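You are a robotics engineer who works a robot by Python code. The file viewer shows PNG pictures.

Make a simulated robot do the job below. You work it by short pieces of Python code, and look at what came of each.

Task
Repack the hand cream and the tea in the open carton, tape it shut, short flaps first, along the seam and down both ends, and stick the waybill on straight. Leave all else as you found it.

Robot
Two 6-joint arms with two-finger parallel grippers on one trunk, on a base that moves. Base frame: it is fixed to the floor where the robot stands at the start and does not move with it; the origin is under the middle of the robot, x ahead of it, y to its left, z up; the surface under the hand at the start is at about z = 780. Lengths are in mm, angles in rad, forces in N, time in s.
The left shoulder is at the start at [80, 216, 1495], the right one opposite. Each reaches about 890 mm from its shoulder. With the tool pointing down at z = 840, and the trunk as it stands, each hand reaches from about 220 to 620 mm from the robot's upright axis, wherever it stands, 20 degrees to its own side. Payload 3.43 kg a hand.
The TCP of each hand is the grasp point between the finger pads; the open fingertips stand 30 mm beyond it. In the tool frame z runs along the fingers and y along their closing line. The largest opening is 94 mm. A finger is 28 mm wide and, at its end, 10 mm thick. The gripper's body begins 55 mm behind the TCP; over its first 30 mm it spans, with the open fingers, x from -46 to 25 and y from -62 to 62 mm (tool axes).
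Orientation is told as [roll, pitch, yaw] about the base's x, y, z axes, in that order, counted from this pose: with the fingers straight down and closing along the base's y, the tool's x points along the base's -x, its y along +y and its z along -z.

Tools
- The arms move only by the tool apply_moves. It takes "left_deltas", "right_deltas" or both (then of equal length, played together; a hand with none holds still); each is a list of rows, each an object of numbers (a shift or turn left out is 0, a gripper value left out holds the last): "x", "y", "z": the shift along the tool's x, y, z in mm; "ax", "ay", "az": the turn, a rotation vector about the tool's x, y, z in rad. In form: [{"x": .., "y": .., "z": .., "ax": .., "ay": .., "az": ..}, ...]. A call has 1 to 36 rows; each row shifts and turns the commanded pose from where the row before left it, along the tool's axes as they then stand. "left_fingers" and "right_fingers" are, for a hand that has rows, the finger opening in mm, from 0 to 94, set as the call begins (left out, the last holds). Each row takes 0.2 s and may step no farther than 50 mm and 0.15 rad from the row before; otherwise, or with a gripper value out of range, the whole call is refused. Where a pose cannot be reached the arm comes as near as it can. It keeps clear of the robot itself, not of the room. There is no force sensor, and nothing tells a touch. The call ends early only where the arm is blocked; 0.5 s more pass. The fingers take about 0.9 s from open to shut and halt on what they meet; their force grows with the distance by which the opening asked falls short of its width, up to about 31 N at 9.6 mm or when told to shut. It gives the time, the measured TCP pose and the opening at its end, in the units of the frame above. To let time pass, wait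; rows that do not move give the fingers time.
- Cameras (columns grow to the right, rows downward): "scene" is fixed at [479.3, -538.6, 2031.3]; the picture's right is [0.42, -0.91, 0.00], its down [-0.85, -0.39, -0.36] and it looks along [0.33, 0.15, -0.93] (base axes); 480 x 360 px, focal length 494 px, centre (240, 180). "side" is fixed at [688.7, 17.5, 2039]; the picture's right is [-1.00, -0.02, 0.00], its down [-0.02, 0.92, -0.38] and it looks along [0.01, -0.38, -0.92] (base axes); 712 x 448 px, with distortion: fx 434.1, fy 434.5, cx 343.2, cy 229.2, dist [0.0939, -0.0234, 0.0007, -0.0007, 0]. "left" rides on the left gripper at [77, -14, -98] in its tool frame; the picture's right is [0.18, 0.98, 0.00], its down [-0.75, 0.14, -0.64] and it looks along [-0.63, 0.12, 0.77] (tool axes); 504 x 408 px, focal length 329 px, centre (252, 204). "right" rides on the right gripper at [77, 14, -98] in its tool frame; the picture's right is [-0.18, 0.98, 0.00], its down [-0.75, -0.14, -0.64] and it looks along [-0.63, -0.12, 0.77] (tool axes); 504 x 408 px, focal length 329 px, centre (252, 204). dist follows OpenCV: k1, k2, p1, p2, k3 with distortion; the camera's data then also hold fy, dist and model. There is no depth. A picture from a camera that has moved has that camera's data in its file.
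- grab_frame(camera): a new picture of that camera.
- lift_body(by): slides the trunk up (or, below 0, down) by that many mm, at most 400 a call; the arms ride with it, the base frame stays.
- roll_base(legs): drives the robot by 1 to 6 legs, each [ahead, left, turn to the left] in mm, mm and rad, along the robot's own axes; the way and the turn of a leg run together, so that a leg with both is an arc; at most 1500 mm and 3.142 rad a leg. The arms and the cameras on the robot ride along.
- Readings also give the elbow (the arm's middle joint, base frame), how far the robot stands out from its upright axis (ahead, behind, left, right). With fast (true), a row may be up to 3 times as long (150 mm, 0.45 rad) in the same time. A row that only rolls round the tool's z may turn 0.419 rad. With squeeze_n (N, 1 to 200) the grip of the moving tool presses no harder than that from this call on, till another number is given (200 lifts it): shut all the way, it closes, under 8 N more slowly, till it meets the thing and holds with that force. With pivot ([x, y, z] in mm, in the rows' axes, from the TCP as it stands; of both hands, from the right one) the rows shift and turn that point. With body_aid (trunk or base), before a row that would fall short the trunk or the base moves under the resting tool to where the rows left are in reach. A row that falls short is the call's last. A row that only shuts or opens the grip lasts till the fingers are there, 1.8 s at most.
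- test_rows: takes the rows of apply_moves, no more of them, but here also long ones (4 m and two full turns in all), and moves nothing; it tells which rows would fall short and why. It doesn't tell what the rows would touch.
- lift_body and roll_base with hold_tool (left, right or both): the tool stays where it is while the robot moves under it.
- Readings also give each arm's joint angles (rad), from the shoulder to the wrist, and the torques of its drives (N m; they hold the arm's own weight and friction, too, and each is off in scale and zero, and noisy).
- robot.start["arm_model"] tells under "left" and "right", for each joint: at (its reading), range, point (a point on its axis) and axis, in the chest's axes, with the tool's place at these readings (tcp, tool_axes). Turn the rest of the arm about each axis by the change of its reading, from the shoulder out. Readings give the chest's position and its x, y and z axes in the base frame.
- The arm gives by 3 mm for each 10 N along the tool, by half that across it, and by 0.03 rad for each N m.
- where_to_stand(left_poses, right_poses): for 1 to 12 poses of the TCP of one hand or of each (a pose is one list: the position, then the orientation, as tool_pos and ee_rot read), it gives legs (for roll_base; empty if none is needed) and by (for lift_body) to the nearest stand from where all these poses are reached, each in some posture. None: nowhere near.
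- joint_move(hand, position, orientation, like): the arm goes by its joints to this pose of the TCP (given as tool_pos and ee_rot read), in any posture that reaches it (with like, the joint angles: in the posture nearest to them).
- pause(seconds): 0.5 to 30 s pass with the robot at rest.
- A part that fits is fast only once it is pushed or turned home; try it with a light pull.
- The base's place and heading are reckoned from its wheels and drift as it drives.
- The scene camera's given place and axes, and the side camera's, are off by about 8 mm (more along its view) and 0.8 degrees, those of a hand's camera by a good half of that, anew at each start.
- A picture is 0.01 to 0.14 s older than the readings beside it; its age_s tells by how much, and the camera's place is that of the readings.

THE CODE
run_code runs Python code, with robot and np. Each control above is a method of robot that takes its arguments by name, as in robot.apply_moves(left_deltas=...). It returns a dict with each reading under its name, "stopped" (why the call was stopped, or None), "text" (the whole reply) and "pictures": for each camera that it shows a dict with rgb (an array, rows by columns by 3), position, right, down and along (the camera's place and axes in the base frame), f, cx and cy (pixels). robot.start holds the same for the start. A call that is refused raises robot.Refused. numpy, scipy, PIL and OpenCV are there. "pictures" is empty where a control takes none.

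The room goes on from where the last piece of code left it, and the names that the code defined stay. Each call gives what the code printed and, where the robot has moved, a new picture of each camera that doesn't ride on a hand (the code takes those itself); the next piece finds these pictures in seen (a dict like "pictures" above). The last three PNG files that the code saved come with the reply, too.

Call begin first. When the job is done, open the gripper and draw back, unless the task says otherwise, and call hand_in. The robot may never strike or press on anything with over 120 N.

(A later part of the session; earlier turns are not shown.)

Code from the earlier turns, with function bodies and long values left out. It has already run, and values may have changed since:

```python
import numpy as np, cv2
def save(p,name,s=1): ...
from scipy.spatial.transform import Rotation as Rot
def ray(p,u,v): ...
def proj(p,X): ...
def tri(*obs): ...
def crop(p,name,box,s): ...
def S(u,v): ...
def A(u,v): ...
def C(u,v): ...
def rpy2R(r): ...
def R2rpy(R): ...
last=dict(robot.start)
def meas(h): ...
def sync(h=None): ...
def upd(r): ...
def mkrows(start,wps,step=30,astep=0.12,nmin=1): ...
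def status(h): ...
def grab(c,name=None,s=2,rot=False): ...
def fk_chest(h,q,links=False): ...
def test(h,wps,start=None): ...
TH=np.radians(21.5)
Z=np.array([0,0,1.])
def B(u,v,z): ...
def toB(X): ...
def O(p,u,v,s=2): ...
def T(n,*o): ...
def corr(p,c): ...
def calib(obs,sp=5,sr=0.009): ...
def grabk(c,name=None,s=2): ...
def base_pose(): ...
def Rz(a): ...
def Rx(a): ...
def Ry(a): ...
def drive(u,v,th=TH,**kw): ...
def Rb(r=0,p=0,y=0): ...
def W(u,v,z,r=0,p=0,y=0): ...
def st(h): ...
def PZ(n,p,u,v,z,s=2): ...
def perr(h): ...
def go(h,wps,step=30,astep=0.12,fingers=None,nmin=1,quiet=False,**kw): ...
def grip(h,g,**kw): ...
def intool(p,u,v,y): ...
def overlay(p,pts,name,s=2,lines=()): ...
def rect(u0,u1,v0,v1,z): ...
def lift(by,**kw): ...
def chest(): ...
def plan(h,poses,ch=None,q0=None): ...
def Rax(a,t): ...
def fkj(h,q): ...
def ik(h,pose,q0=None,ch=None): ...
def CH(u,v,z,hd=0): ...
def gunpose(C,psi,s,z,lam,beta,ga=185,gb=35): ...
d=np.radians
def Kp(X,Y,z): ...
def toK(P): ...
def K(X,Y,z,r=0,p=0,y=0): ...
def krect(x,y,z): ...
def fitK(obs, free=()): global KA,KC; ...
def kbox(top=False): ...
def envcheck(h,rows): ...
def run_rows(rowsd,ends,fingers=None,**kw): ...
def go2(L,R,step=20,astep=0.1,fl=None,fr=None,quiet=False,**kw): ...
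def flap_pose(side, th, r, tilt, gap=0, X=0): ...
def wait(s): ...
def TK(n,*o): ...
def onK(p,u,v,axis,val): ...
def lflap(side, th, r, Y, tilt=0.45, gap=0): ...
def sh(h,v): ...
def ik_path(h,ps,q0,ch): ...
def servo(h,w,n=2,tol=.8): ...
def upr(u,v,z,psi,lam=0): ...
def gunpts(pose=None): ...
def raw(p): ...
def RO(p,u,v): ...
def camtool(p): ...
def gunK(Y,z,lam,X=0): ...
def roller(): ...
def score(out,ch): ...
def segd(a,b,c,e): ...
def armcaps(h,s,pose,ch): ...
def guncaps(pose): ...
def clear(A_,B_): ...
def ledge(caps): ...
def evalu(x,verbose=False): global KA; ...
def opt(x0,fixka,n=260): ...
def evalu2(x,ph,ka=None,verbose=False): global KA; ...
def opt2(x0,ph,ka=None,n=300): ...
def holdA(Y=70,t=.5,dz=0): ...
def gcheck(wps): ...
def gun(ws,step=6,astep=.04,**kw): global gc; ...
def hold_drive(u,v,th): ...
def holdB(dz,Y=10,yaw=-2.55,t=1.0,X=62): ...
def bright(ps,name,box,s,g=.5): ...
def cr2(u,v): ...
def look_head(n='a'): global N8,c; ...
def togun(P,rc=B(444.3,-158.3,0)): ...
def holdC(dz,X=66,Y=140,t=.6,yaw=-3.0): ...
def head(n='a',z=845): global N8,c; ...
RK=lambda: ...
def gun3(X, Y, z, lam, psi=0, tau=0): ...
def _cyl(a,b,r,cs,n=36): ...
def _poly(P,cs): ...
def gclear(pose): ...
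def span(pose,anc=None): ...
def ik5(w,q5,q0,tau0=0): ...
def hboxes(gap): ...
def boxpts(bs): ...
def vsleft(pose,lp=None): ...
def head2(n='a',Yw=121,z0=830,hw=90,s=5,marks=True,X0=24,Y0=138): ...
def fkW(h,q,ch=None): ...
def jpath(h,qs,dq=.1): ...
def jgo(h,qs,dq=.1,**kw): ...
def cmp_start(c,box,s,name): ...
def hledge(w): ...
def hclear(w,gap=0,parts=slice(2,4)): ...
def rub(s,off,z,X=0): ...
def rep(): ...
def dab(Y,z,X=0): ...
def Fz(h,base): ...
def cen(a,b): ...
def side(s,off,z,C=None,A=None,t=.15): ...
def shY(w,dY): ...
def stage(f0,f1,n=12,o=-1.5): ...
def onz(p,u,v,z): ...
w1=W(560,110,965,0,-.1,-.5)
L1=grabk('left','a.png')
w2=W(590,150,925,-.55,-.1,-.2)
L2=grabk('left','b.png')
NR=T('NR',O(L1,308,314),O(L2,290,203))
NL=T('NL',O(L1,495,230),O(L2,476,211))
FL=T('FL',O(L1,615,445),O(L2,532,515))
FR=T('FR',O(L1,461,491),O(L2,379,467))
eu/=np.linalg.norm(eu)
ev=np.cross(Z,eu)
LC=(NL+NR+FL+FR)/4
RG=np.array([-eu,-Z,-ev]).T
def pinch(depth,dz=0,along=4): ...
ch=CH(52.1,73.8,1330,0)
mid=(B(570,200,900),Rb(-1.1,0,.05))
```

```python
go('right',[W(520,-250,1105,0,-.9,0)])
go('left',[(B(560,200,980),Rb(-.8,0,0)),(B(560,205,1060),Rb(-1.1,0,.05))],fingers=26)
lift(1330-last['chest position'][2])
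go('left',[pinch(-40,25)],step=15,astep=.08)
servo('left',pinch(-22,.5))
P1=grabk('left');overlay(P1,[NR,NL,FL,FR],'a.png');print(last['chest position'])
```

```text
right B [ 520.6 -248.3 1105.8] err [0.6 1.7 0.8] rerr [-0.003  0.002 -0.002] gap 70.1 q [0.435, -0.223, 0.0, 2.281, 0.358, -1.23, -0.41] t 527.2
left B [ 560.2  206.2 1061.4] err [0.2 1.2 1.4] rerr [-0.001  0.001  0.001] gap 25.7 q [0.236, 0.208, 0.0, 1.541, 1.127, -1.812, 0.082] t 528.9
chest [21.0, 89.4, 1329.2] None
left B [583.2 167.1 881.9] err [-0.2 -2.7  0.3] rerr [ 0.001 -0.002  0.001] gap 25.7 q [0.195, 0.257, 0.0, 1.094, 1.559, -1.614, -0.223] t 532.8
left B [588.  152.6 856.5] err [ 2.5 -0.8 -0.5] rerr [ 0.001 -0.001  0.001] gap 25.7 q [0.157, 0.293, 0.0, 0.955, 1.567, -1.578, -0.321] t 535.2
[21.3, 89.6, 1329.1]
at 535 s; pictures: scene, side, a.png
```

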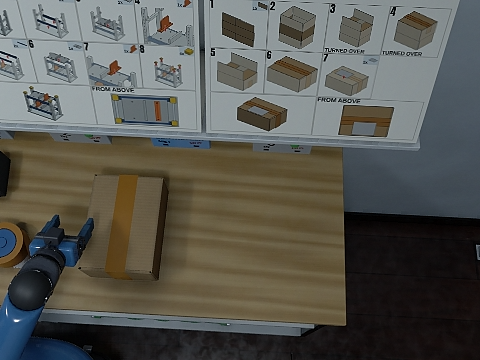

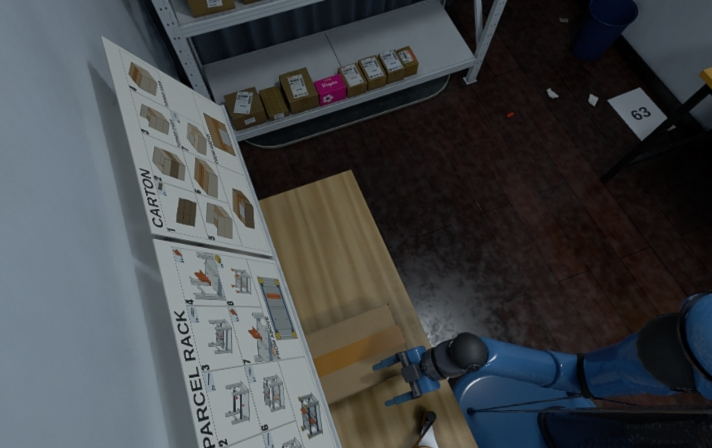

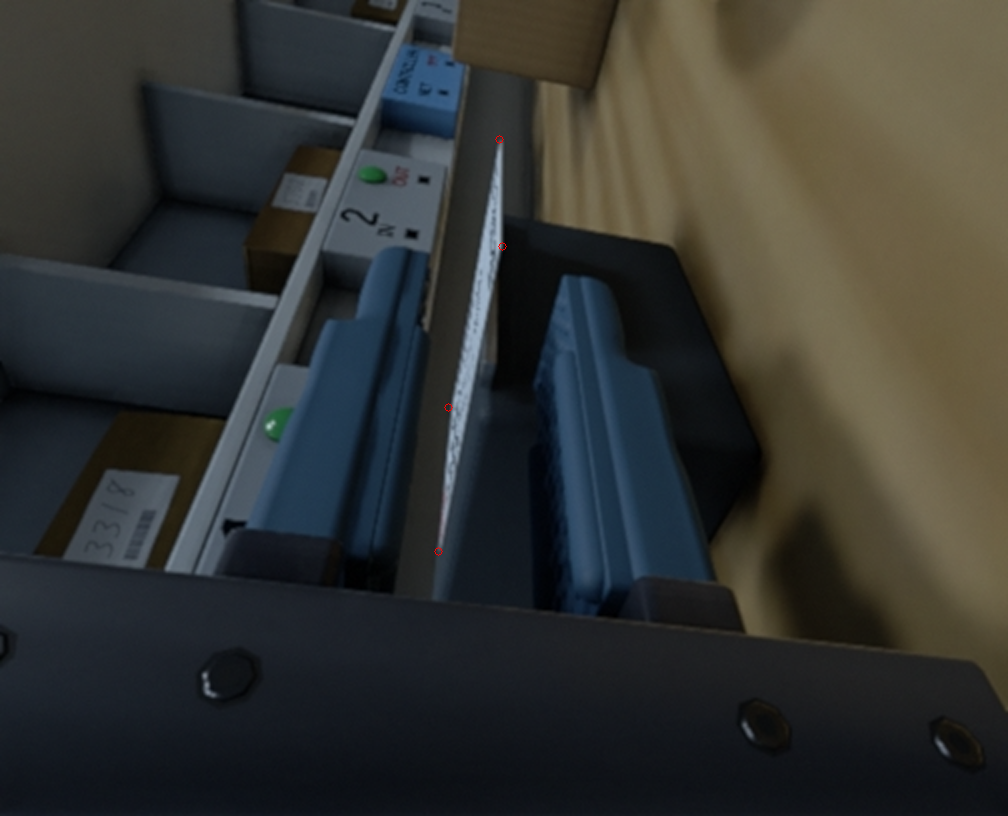

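```python
def inL(h='left'):
    e=meas(h)[0]-LC;return np.round([e@eu+57.6,68-e@ev,e[2]],1)
go('left',[pinch(0,.5,2.5)],step=6);print(inL())
go('left',[pinch(20,.5,2.5)],step=5);print(inL(),last['left_joint torques'])
P2=grabk('left');overlay(P2,[NR,NL,FL,FR],'a.png')
```

```text
left B [587.2 131.4 857.4] err [-0.4  1.5  0.3] rerr [ 0.001 -0.001  0.001] gap 25.7 q [0.105, 0.283, 0.0, 0.974, 1.583, -1.527, -0.314] t 536.5
[ 2.3 -1.5  0.8]
left B [591.8 110.7 855.1] err [ 1.3  0.5 -2. ] rerr [ 0.001 -0.001  0.001] gap 25.7 q [0.058, 0.297, 0.0, 0.949, 1.599, -1.484, -0.326] t 537.6
[ 3.9 19.7 -1.5] [-0.16, 9.95, -1.93, 9.8, 0.92, -0.6, 0.0]
at 538 s; pictures: scene, side, a.png
```

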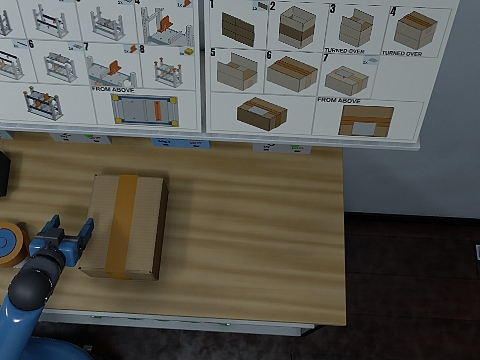

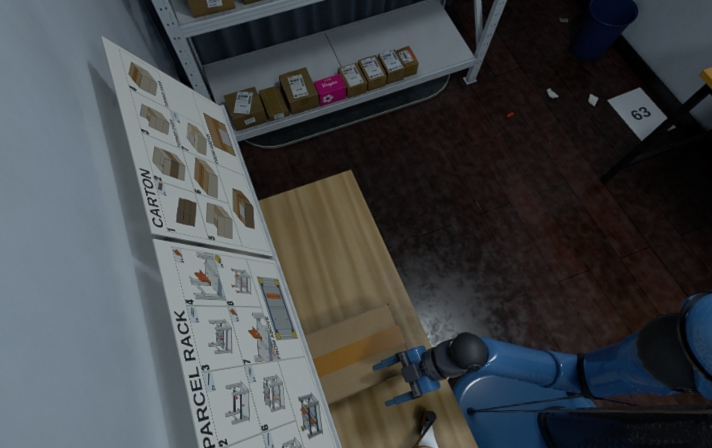

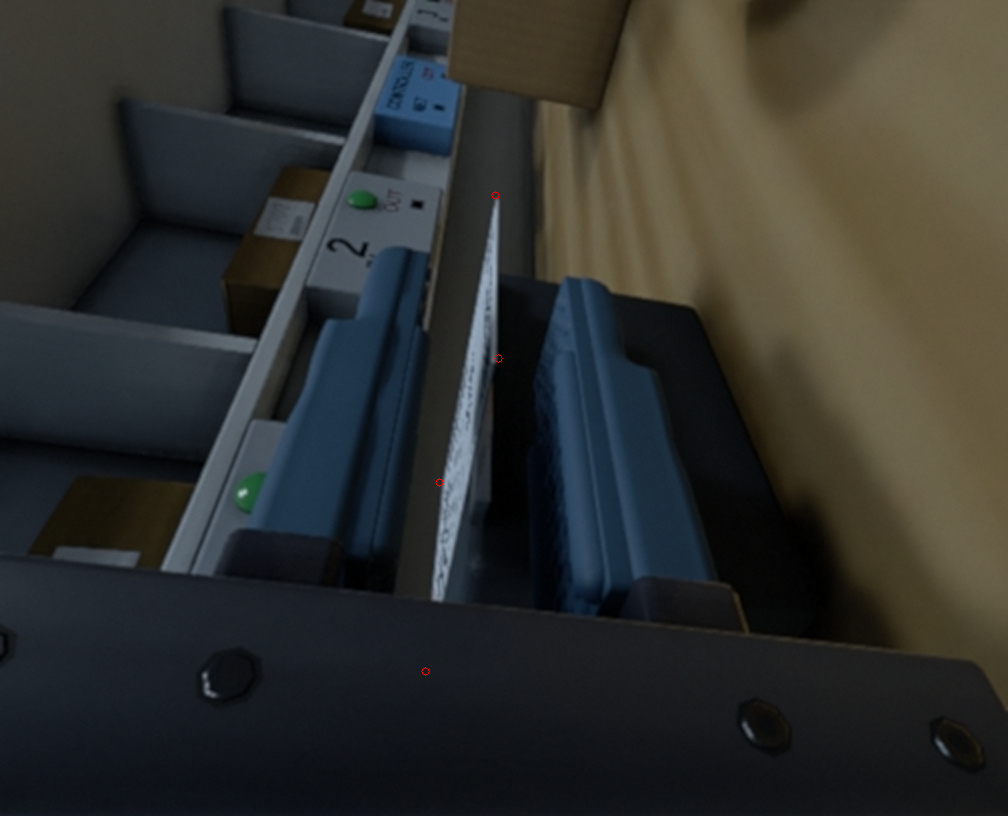

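```python
go('left',[sh('left',Z*1.8)]);print(inL())
grip('left',7);print(inL())
P3=grabk('left');overlay(P3,[NR,NL,FL,FR],'a.png')
```

```text
left B [592.8 110.9 859.2] err [2.3 0.7 0.3] rerr [ 0.001 -0.001  0.001] gap 25.7 q [0.056, 0.293, 0.0, 0.963, 1.599, -1.482, -0.318] t 538.2
[ 4.8 19.7  2.6]
left B [592.9 110.8 858.9] err [ 2.4  0.6 -0. ] rerr [ 0.001 -0.001  0.001] gap 7.6 q [0.056, 0.293, 0.0, 0.96, 1.599, -1.482, -0.318] t 538.9
[ 4.9 19.7  2.3]
at 539 s; pictures: scene, side, a.png
```

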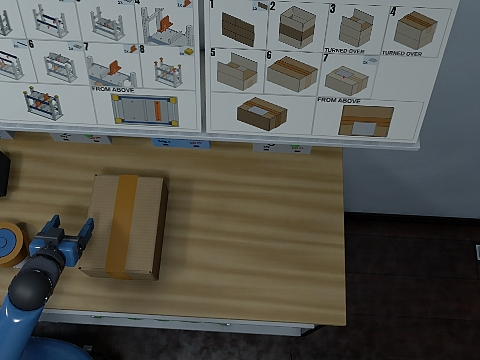

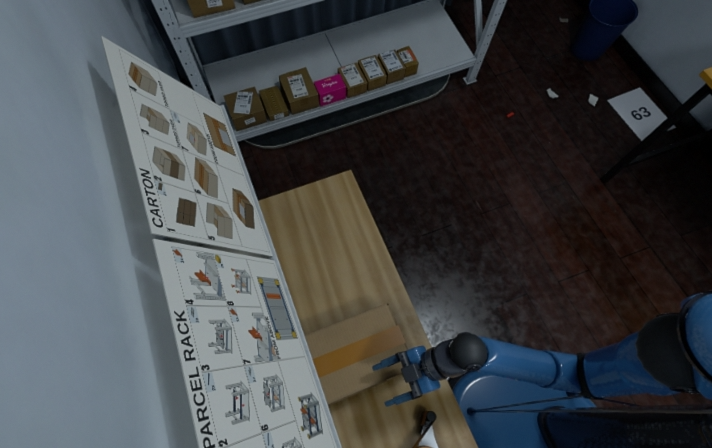

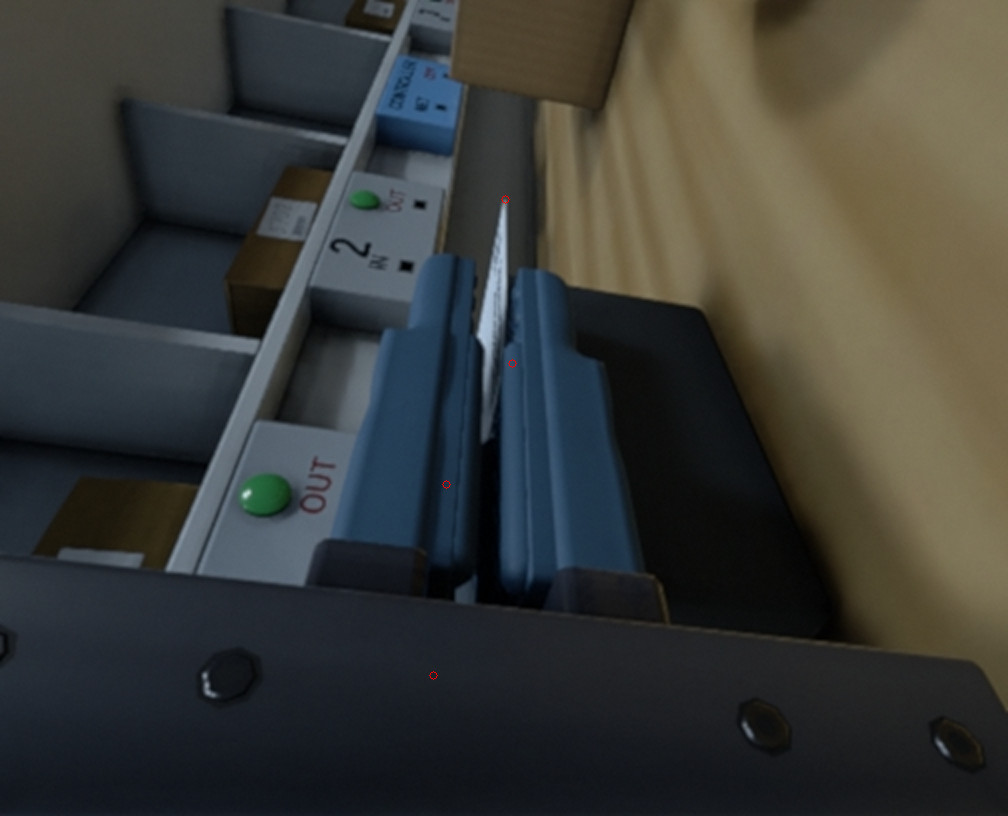

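```python
grip('left',0,squeeze_n=200);wait(.6);print(inL(),last['left_finger_gap'],last['left_joint torques'])
P4=grabk('left','a.png')
go('left',[sh('left',Z*5-eu*3)],step=2);print(inL(),last['left_finger_gap'],last['left_joint torques'])
P5=grabk('left');overlay(P5,[NR,NL,FL,FR],'b.png')
```

```text
left B [592.8 110.9 859.1] err [2.3 0.7 0.2] rerr [ 0.001 -0.002  0.001] gap 0.2 q [0.056, 0.295, 0.0, 0.958, 1.599, -1.482, -0.319] t 539.8
[ 4.9 19.7  2.1] 0.2 [0.2, 10.27, -1.72, 9.89, 0.93, -0.71, -0.05]
left B [588.  109.4 862.7] err [ 0.5 -0.3 -1.2] rerr [ 0.001 -0.001  0.001] gap 0.2 q [0.054, 0.271, 0.0, 1.011, 1.595, -1.48, -0.29] t 541.5
[-0.1 20.4  6.1] 0.2 [0.25, 9.53, -1.83, 9.23, 1.01, -0.63, 0.03]
at 541 s; pictures: scene, side, a.png, b.png
```

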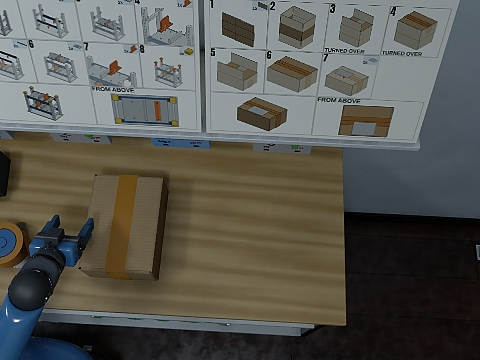

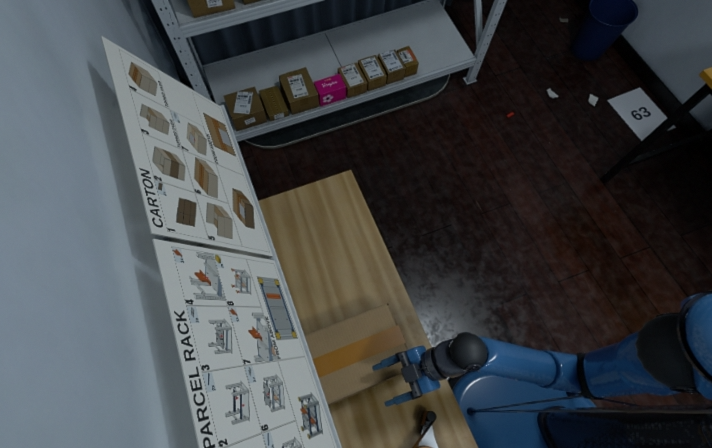

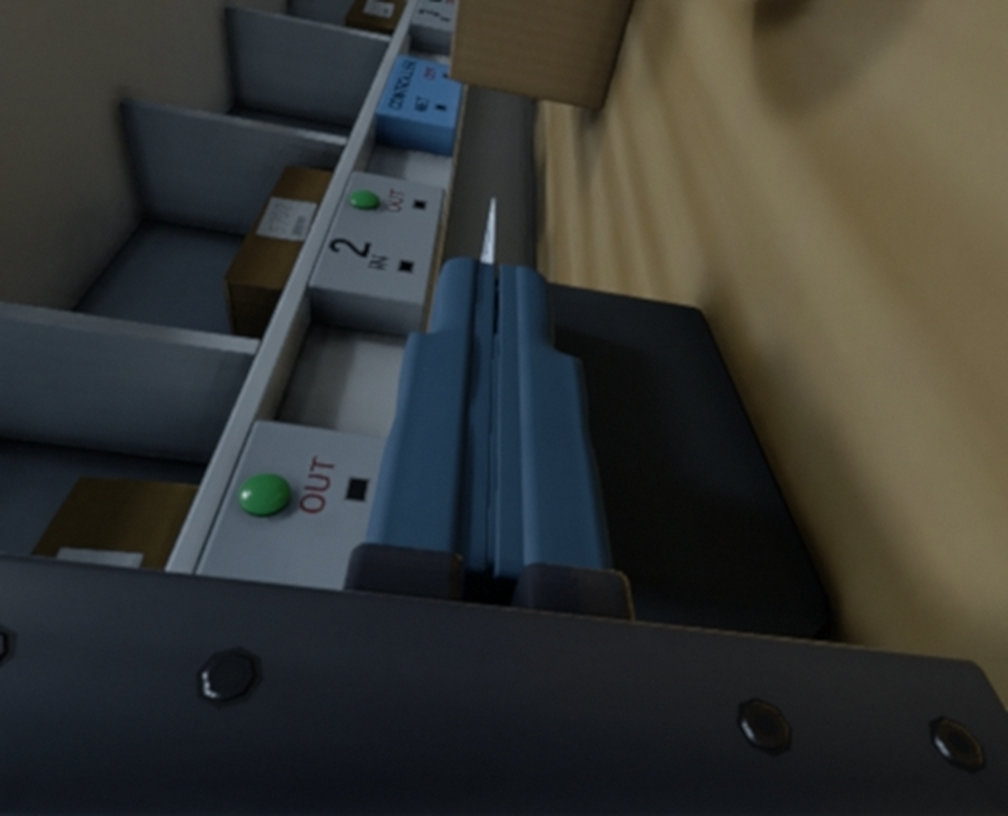

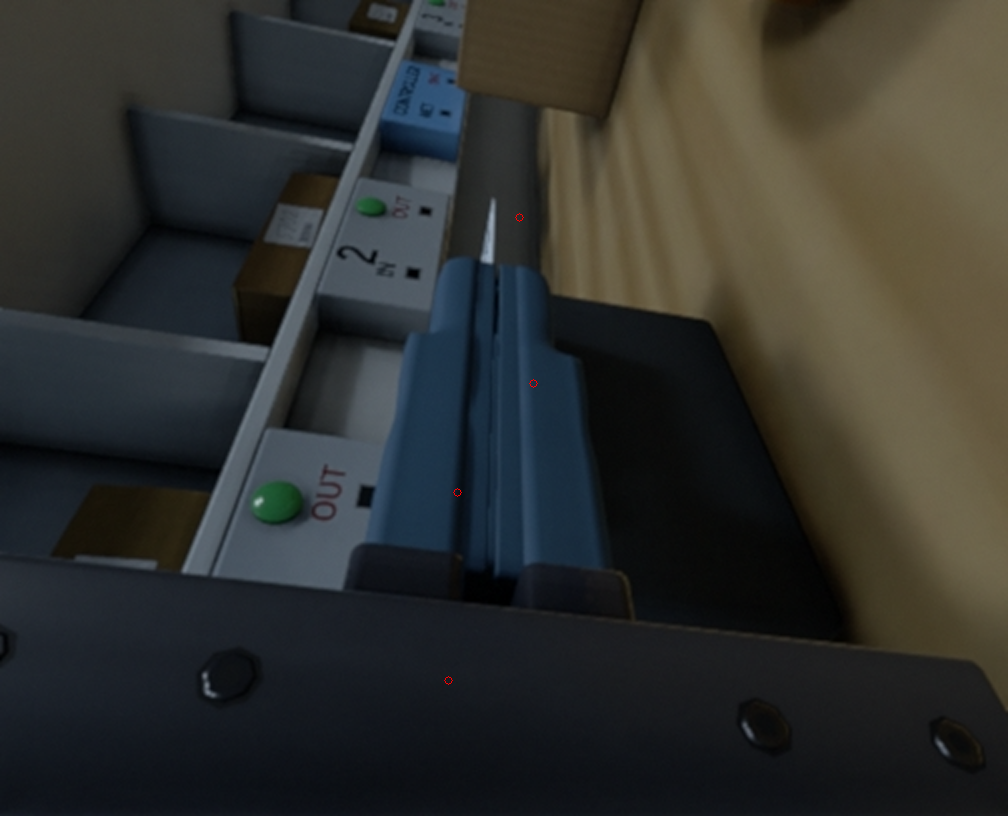

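```python
go('left',[sh('left',Z*25-eu*15)],step=5)
go('left',[sh('left',Z*40-eu*50)],step=10)
P6=grabk('left','a.png')
# label corners in left tool frame (nominal)
LT=np.array([[4.9,0,10.3],[4.9,0,86.3],[4.9-115.2,0,86.3],[4.9-115.2,0,10.3]])
def labW(pose=None):
    p,R=pose or meas('left');return p+LT@R.T
print([toB(x) for x in labW()])
w=W(520,-70,965,0,-.75,1.0);plan('right',[w]);print(hledge(w))
```

```text
left B [572.5 105.7 889. ] err [-0.2 -1.9  0.1] rerr [ 0.004 -0.    -0.   ] gap 0.2 q [0.051, 0.19, 0.0, 1.21, 1.585, -1.473, -0.173] t 543.0
left B [524.9 100.2 929.7] err [ 1.7 -0.3  0.8] rerr [ 0.004 -0.    -0.   ] gap 0.2 q [0.04, 0.021, 0.0, 1.546, 1.567, -1.461, -0.002] t 544.8
[array([521.6,  89.3, 929.7]), array([532.5,  14.1, 929.4]), array([646.5,  30.6, 929.5]), array([635.6, 105.8, 929.8])]
[520. -70. 965.] q [ 0.14 -0.01  0.    2.18  0.68 -1.75 -0.87] err 0.2 marg 0.25 elb [ 164. -145.  967.] wr [ 444. -187. 1115.]
165
at 545 s; pictures: scene, side, a.png
```

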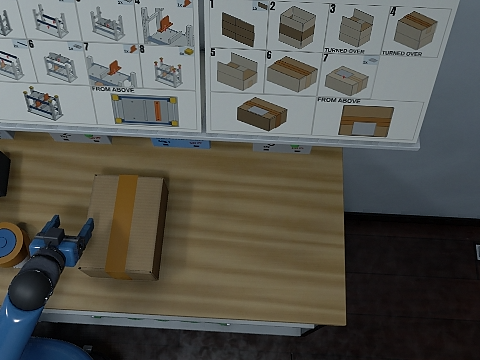

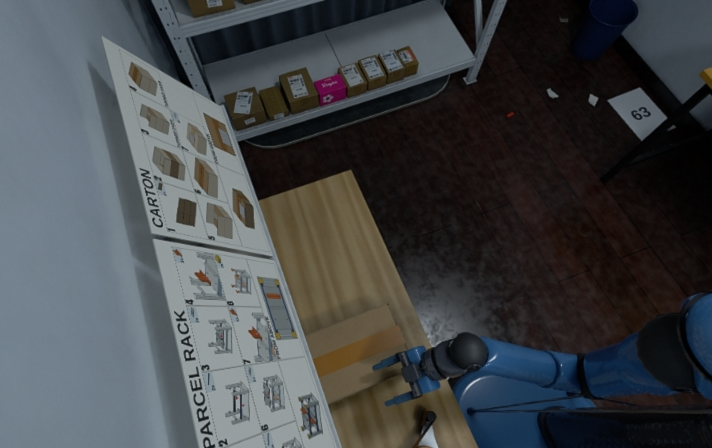

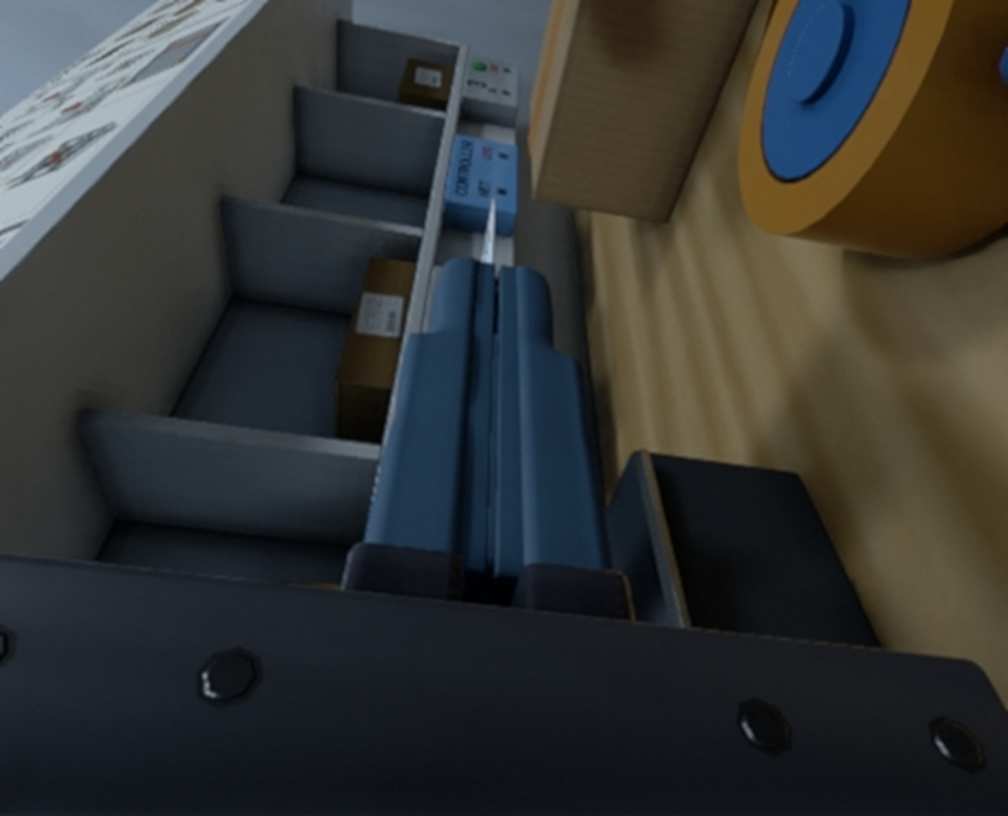

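```python
lift(90)
drive(45,-300,TH);st('left');st('right')
def labpose(X,Y,zr,tilt=13,yaw=0,pitch=0):
    # right (low) long edge centre of the label at K(X,Y,zr)
    t=d(tilt);zt=np.array([-np.cos(t),0,-np.sin(t)]);xt=np.array([0,1.,0]);R=RK()@Rz(d(yaw))@Rot.from_rotvec([d(pitch),0,0]).as_matrix()@np.array([xt,np.cross(zt,xt),zt]).T
    return Kp(X,Y,zr)-R@((LT[1]+LT[2])/2),R
wl=labpose(7,0,925);plan('left',[wl,labpose(7,0,886)])
wr=K(-75,0,975,0,-.25,0);plan('right',[wr]);print(hledge(wr))
```

```text
chest [20.5, 88.5, 1419.0] None
base [  42.9 -288.6    0. ] 0.388 None
left B [ 518.1 -257.  1019.8] err [0. 0. 0.] rerr [0. 0. 0.] gap 0.2 q [0.042, 0.023, 0.0, 1.545, 1.569, -1.464, -0.003] t 549.6
right B [ 519.3 -606.6 1044.1] err [0. 0. 0.] rerr [0. 0. 0.] gap 70.1 q [0.436, -0.225, 0.0, 2.281, 0.358, -1.229, -0.412] t 549.6
[ 503.5 -249.3  944.4] q [ 0.05  0.06  0.    1.4   1.34 -1.57 -0.11] err 0.1 marg 0.44 elb [ 184.  -69. 1061.] wr [495. -50. 991.]
[ 503.5 -249.3  905.4] q [ 0.05  0.1   0.    1.23  1.35 -1.54 -0.24] err 0.0 marg 0.47 elb [ 196.  -69. 1063.] wr [495. -50. 952.]
[ 563.4 -412.9  975. ] q [-0.08  0.28  0.    1.71  0.27 -1.96 -1.42] err 0.0 marg 0.05 elb [ 261. -492. 1081.] wr [ 566. -464. 1174.]
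69
at 550 s; pictures: scene, side
```

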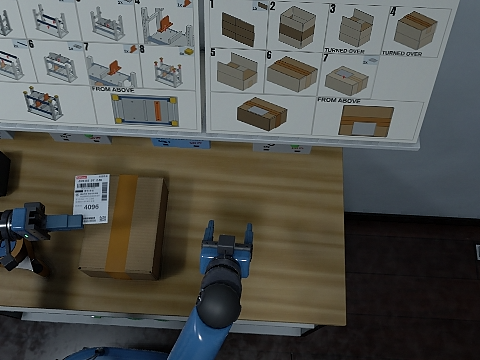

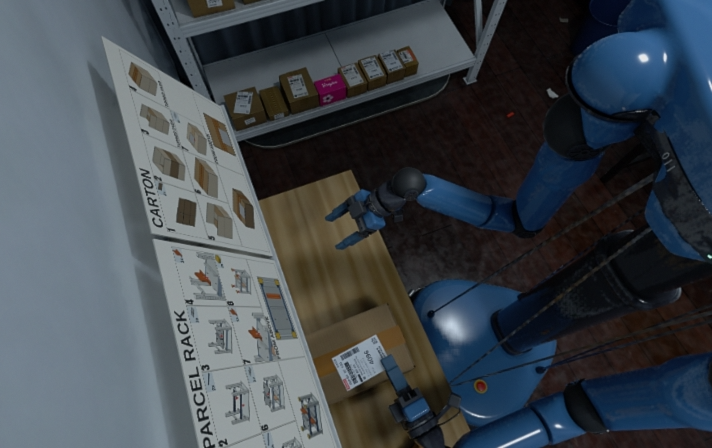

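```python
lift(50)
go('left',[labpose(7,0,925)],step=15,astep=.06)
wr=K(-30,0,1010,0,0,0);plan('right',[W(500,-520,1020,0,-.3,.6),wr]);print(hledge(wr))
go('right',[W(500,-520,1020,0,-.3,.6),wr],fingers=94)
V1=grabk('right');overlay(V1,labW(),'a.png',lines=kbox())
wr2=K(-10,75,1020,0,-.05,-1.0);plan('right',[wr2]);print(hledge(wr2),[toK(x) for x in labW()])
```

```text
chest [149.2, -251.3, 1468.7] None
left B [ 502.7 -248.4  943.7] err [-0.8  0.8 -0.7] rerr [-0.    -0.     0.003] gap 0.2 q [0.052, 0.103, 0.0, 1.194, 1.347, -1.524, -0.272] t 553.0
[ 500. -520. 1020.] q [ 0.17 -0.03  0.    2.07  0.21 -1.81 -0.68] err 0.1 marg 0.19 elb [ 154. -507. 1106.] wr [ 450. -554. 1216.]
[ 561.5 -367.9 1010. ] q [-0.29  0.31  0.    1.64  0.   -1.94 -1.31] err 0.0 marg 0.07 elb [ 266. -460. 1134.] wr [ 561. -368. 1215.]
68
right B [ 562.1 -368.7 1011.3] err [ 0.6 -0.7  1.3] rerr [-0.     0.001  0.   ] gap 94.0 q [-0.291, 0.307, 0.0, 1.635, 0.0, -1.943, -1.314] t 557.2
[ 485.7 -351.2 1020. ] q [-0.39  0.12  0.    1.92  0.01 -1.99 -0.21] err 0.0 marg 0.01 elb [ 201. -473. 1114.] wr [ 477. -357. 1225.]
151 [array([ 82.2,  57. , 942. ]), array([  8.1,  56.8, 924.9]), array([  8.5, -58.4, 924.9]), array([ 82.5, -58.2, 942. ])]
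at 557 s; pictures: scene, side, a.png
```

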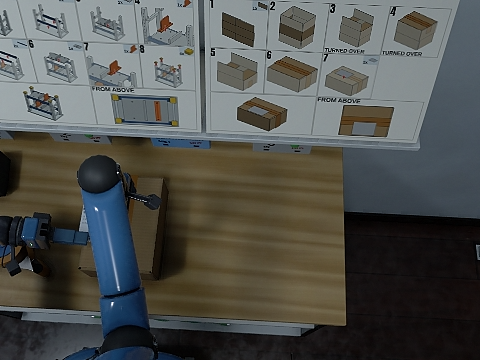

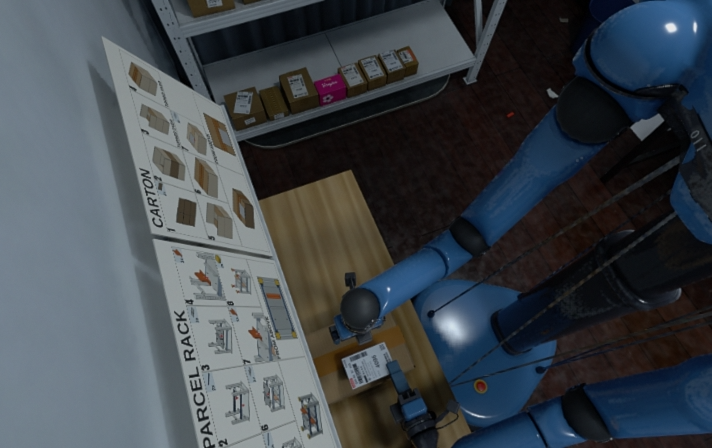

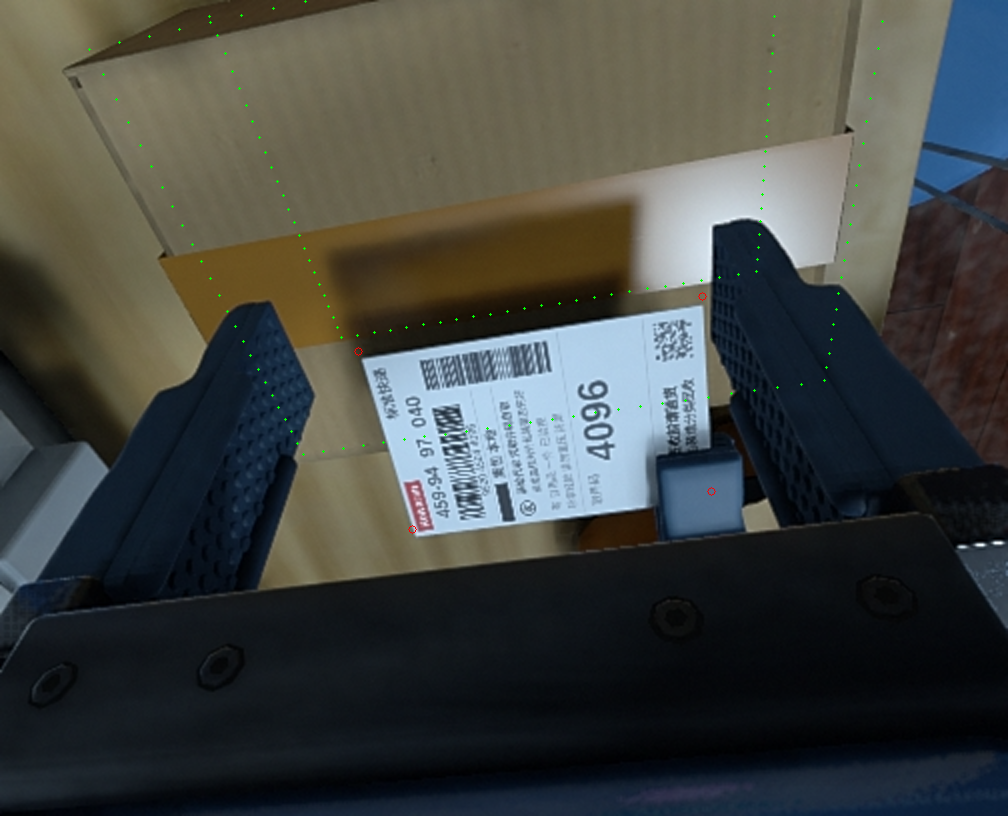

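```python
wr2=K(10,85,1012,0,-.12,-1.25);plan('right',[wr2]);print(vsleft(wr2))
go('right',[wr2],step=20,astep=.1)
V2=grabk('right');overlay(V2,labW(),'a.png',lines=kbox())
```

```text
[ 474.8 -331.7 1012. ] q [-0.46  0.07  0.    1.96 -0.01 -1.9   0.1 ] err 0.0 marg 0.10 elb [ 182. -476. 1110.] wr [ 452. -340. 1216.]
8
right B [ 476.7 -332.2 1014.9] err [ 1.9 -0.5  2.9] rerr [ 0.001 -0.001 -0.003] gap 94.0 q [-0.454, 0.07, 0.0, 1.958, -0.01, -1.908, 0.098] t 560.3
at 560 s; pictures: scene, side, a.png
```

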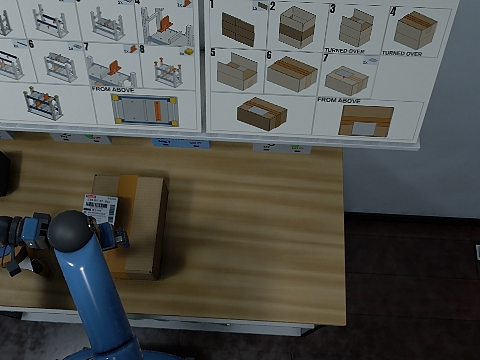

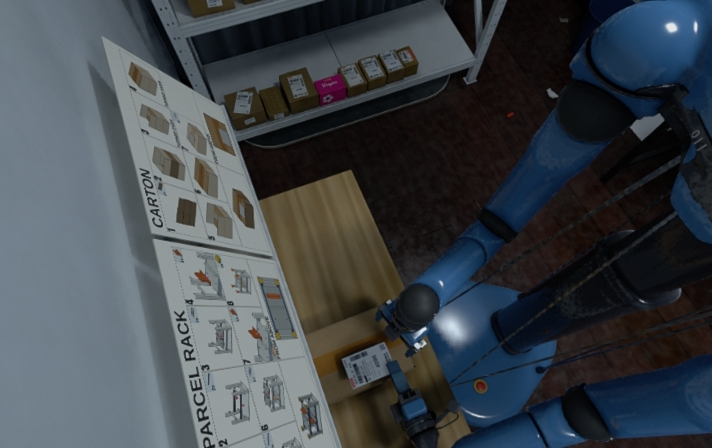

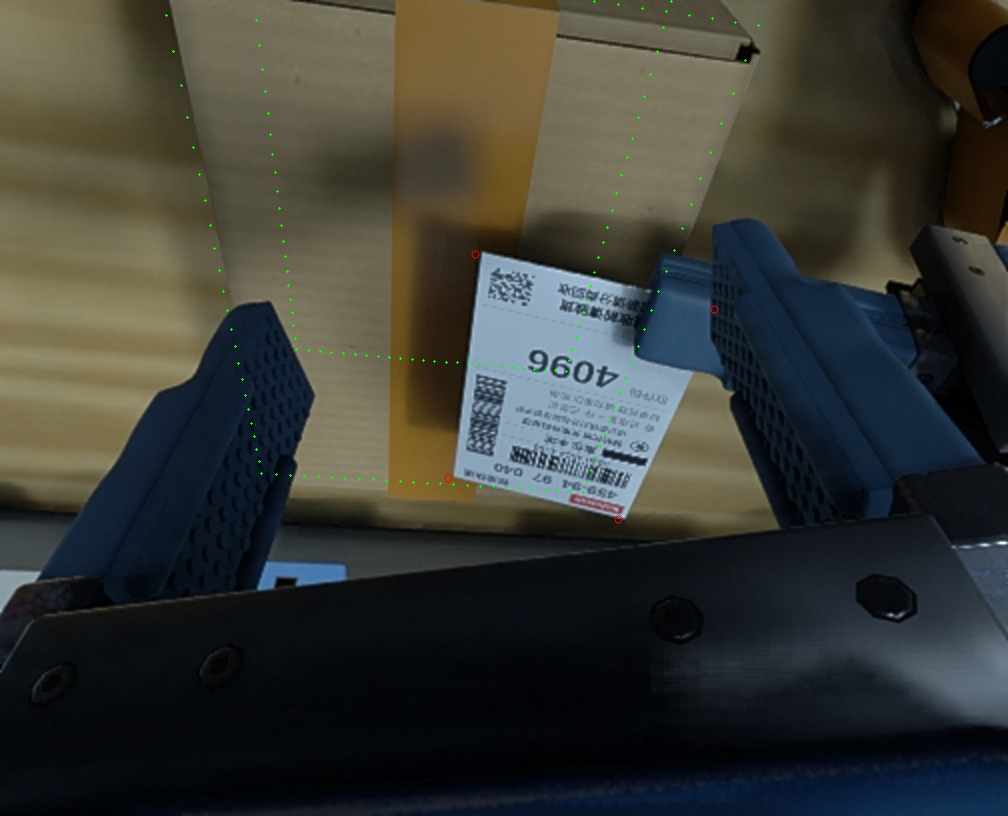

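```python
a=TK('NR',O(V1,701,306),O(V2,483,251));b=TK('FR',O(V1,362,358),O(V2,454,477));c_=TK('FL',O(V1,417,536),O(V2,624,517))
print([toK(x) for x in labW()])
TK('tape far -X',O(V1,160,258),O(V2,389,496));TK('tape near +X',O(V1,835,261),O(V2,559,12))
for n,p,pts in (('V1',V1,[(64,70),(200,41),(375,0),(160,258),(853,134),(835,261),(300,462),(383,452),(310,345)]),('V2',V2,[(170,0),(232,300),(750,66),(683,255),(758,50),(389,496),(474,500),(396,20),(559,12)])):
    print(n,[tuple(onK(p,u,v,2,884.5)[:2].tolist()) for u,v in pts])
```

```text
NR K [ 11.2  57.2 924.1] [1.1, 1.1]
FR K [ 11.  -57.6 925.1] [0.3, 0.3]
FL K [ 85.2 -56.5 942.6] [0.7, 0.7]
[array([ 82.1,  57.4, 942.2]), array([  8.1,  57.1, 925.1]), array([  8.4, -58.1, 925.2]), array([ 82.5, -57.8, 942.3])]
tape far -X K [ -19.8 -133.2  883.4] [0.6, 0.6]
tape near +X K [ 27.1 115.8 884.5] [0.6, 0.6]
V1 [(-84.2, -129.6), (-84.0, -84.3), (-84.7, -28.9), (-19.8, -133.0), (-19.4, 115.1), (27.7, 115.6), (90.8, -121.8), (91.8, -80.9), (27.7, -92.4)]
V2 [(-85.0, 104.8), (-84.4, -2.4), (89.2, 109.2), (91.3, 39.7), (89.8, 114.0), (-20.2, -131.0), (27.2, -130.3), (-20.9, 108.0), (26.6, 116.3)]
at 560 s; pictures: none, as the robot has not moved
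```

```python
KC=toB(Kp(2,-8,0))[:2].astype(float);print(KC)
def tack(z,X=13,Y=0,t=.35):
    R=K(0,0,0,0,-t,0)[1];return Kp(X,Y,z)-R@np.array([11,0,29]),R
plan('right',[tack(940),tack(885)]);print(hledge(tack(940)))
go('right',[K(-20,40,1000,0,-.2,-.6),tack(955,-25)],step=20,astep=.1)
go('left',[labpose(4.7,0,905),labpose(4.7,0,891)],step=5);print([toK(x) for x in labW()])
V3=grabk('right');overlay(V3,labW(),'a.png',lines=kbox())
```

```text
[ 568.1 -335.6]
[ 567.5 -322.2  971. ] q [-0.24  0.29  0.    1.49  0.35 -1.7  -1.31] err 0.0 marg 0.30 elb [ 262. -470. 1132.] wr [ 571. -392. 1164.]
[ 567.5 -322.2  916. ] q [-0.24  0.29  0.    1.32  0.34 -1.54 -1.37] err 0.0 marg 0.47 elb [ 261. -470. 1132.] wr [ 571. -392. 1109.]
64
right B [ 572.9 -361.1  986.8] err [ 3.7 -0.9  0.8] rerr [ 0.001 -0.007 -0.005] gap 94.0 q [-0.15, 0.278, 0.0, 1.562, 0.354, -1.777, -1.368] t 563.6
left B [ 511.8 -250.6  911.8] err [ 0.2 -1.4  1.4] rerr [-0.    -0.     0.003] gap 0.2 q [0.047, 0.182, 0.0, 0.977, 1.358, -1.487, -0.405] t 565.6
[array([ 77.3,  57.4, 909.5]), array([  3.3,  57.2, 892.4]), array([  3.6, -58. , 892.4]), array([ 77.7, -57.8, 909.5])]
at 566 s; pictures: scene, side, a.png
```

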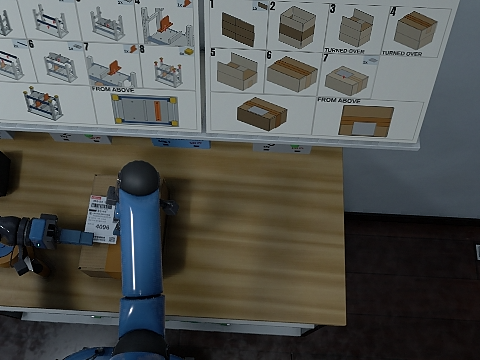

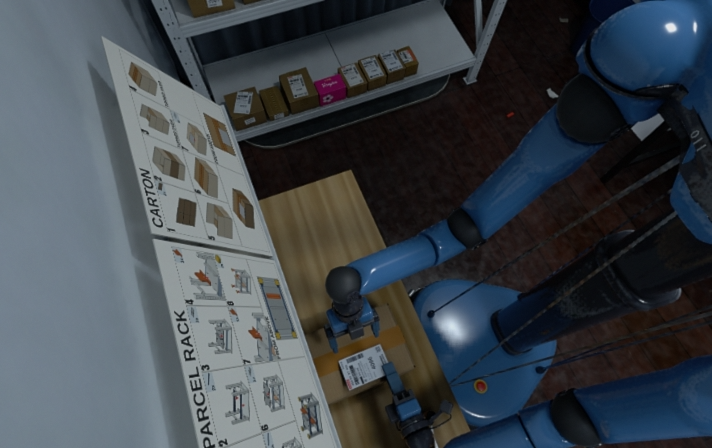

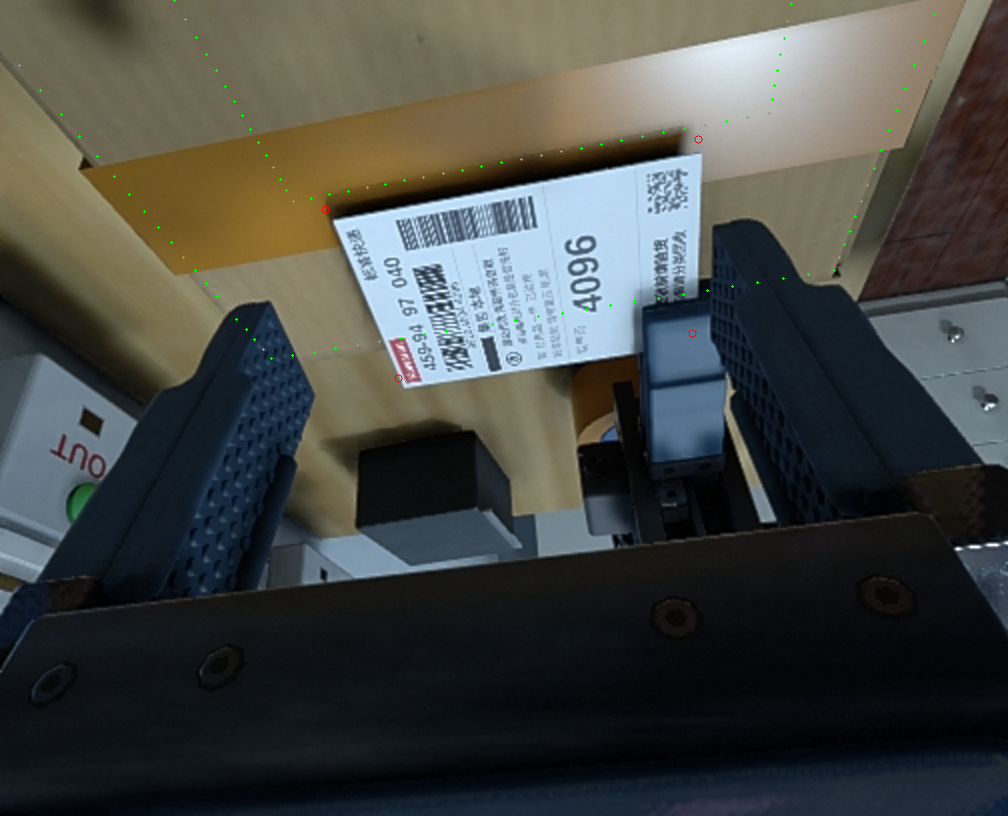

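```python
print('label',onK(V3,333,217,2,892.3),onK(V3,701,154,2,892.3),onK(V3,407,387,2,909.5))
print('tape',[onK(V3,u,v,2,884.5) for u,v in [(81,169),(925,1),(176,274),(903,147),(838,274),(320,353),(390,346)]])
```

```text
label [  7.5 -57.1 892.3] [  8.9  58.6 892.3] [ 85.1 -56.2 909.5]
tape [array([ -20.6, -125.7,  884.5]), array([-20.5, 114.7, 884.5]), array([  27.2, -125.6,  884.5]), array([ 27.5, 125.3, 884.5]), array([ 87.7, 120.6, 884.5]), array([ 86.4, -96.1, 884.5]), array([ 89.1, -65.4, 884.5])]
at 566 s; pictures: none, as the robot has not moved
```

```python
go('left',[labpose(5.7,0,887,yaw=.3)],step=2);print([toK(x) for x in labW()])
go('left',[labpose(5.7,0,884.3,yaw=.3)],step=1.5);print([toK(x) for x in labW()],last['left_joint torques'])
V4=grabk('right');overlay(V4,labW(),'a.png',lines=kbox())
go('right',[tack(915,15),tack(897,15)],fingers=44,step=10)
def tipR(): p,R=meas('right');return toK(p+R@np.array([11,0,29]))
print(tipR());grabk('right','b.png');grabk('left','c.png')
```

```text
left B [ 509.5 -249.2  906.3] err [-1.6 -0.7 -0.1] rerr [-0.    -0.    -0.002] gap 0.2 q [0.049, 0.19, 0.0, 0.948, 1.358, -1.485, -0.424] t 566.5
[array([ 78.8,  59.6, 904. ]), array([  4.8,  59.4, 886.9]), array([  5.1, -55.8, 886.9]), array([ 79.2, -55.6, 904. ])]
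left B [ 510.9 -249.3  903.9] err [-0.2 -0.8  0.2] rerr [-0.    -0.001 -0.002] gap 0.2 q [0.049, 0.197, 0.0, 0.927, 1.36, -1.482, -0.44] t 567.2
[array([ 78.7,  58.3, 901.6]), array([  4.6,  58. , 884.5]), array([  5. , -57.2, 884.6]), array([ 79. , -56.9, 901.7])] [-0.27, 8.07, -1.92, 9.12, 0.86, -0.79, 0.01]
right B [ 568.5 -320.4  930.5] err [ 1.1 -0.1  2.5] rerr [-0.002 -0.004 -0.001] gap 43.9 q [-0.239, 0.288, 0.0, 1.368, 0.342, -1.578, -1.347] t 569.1
[ 14.8  -1.2 899.5]
at 569 s; pictures: scene, side, a.png, b.png, c.png
```

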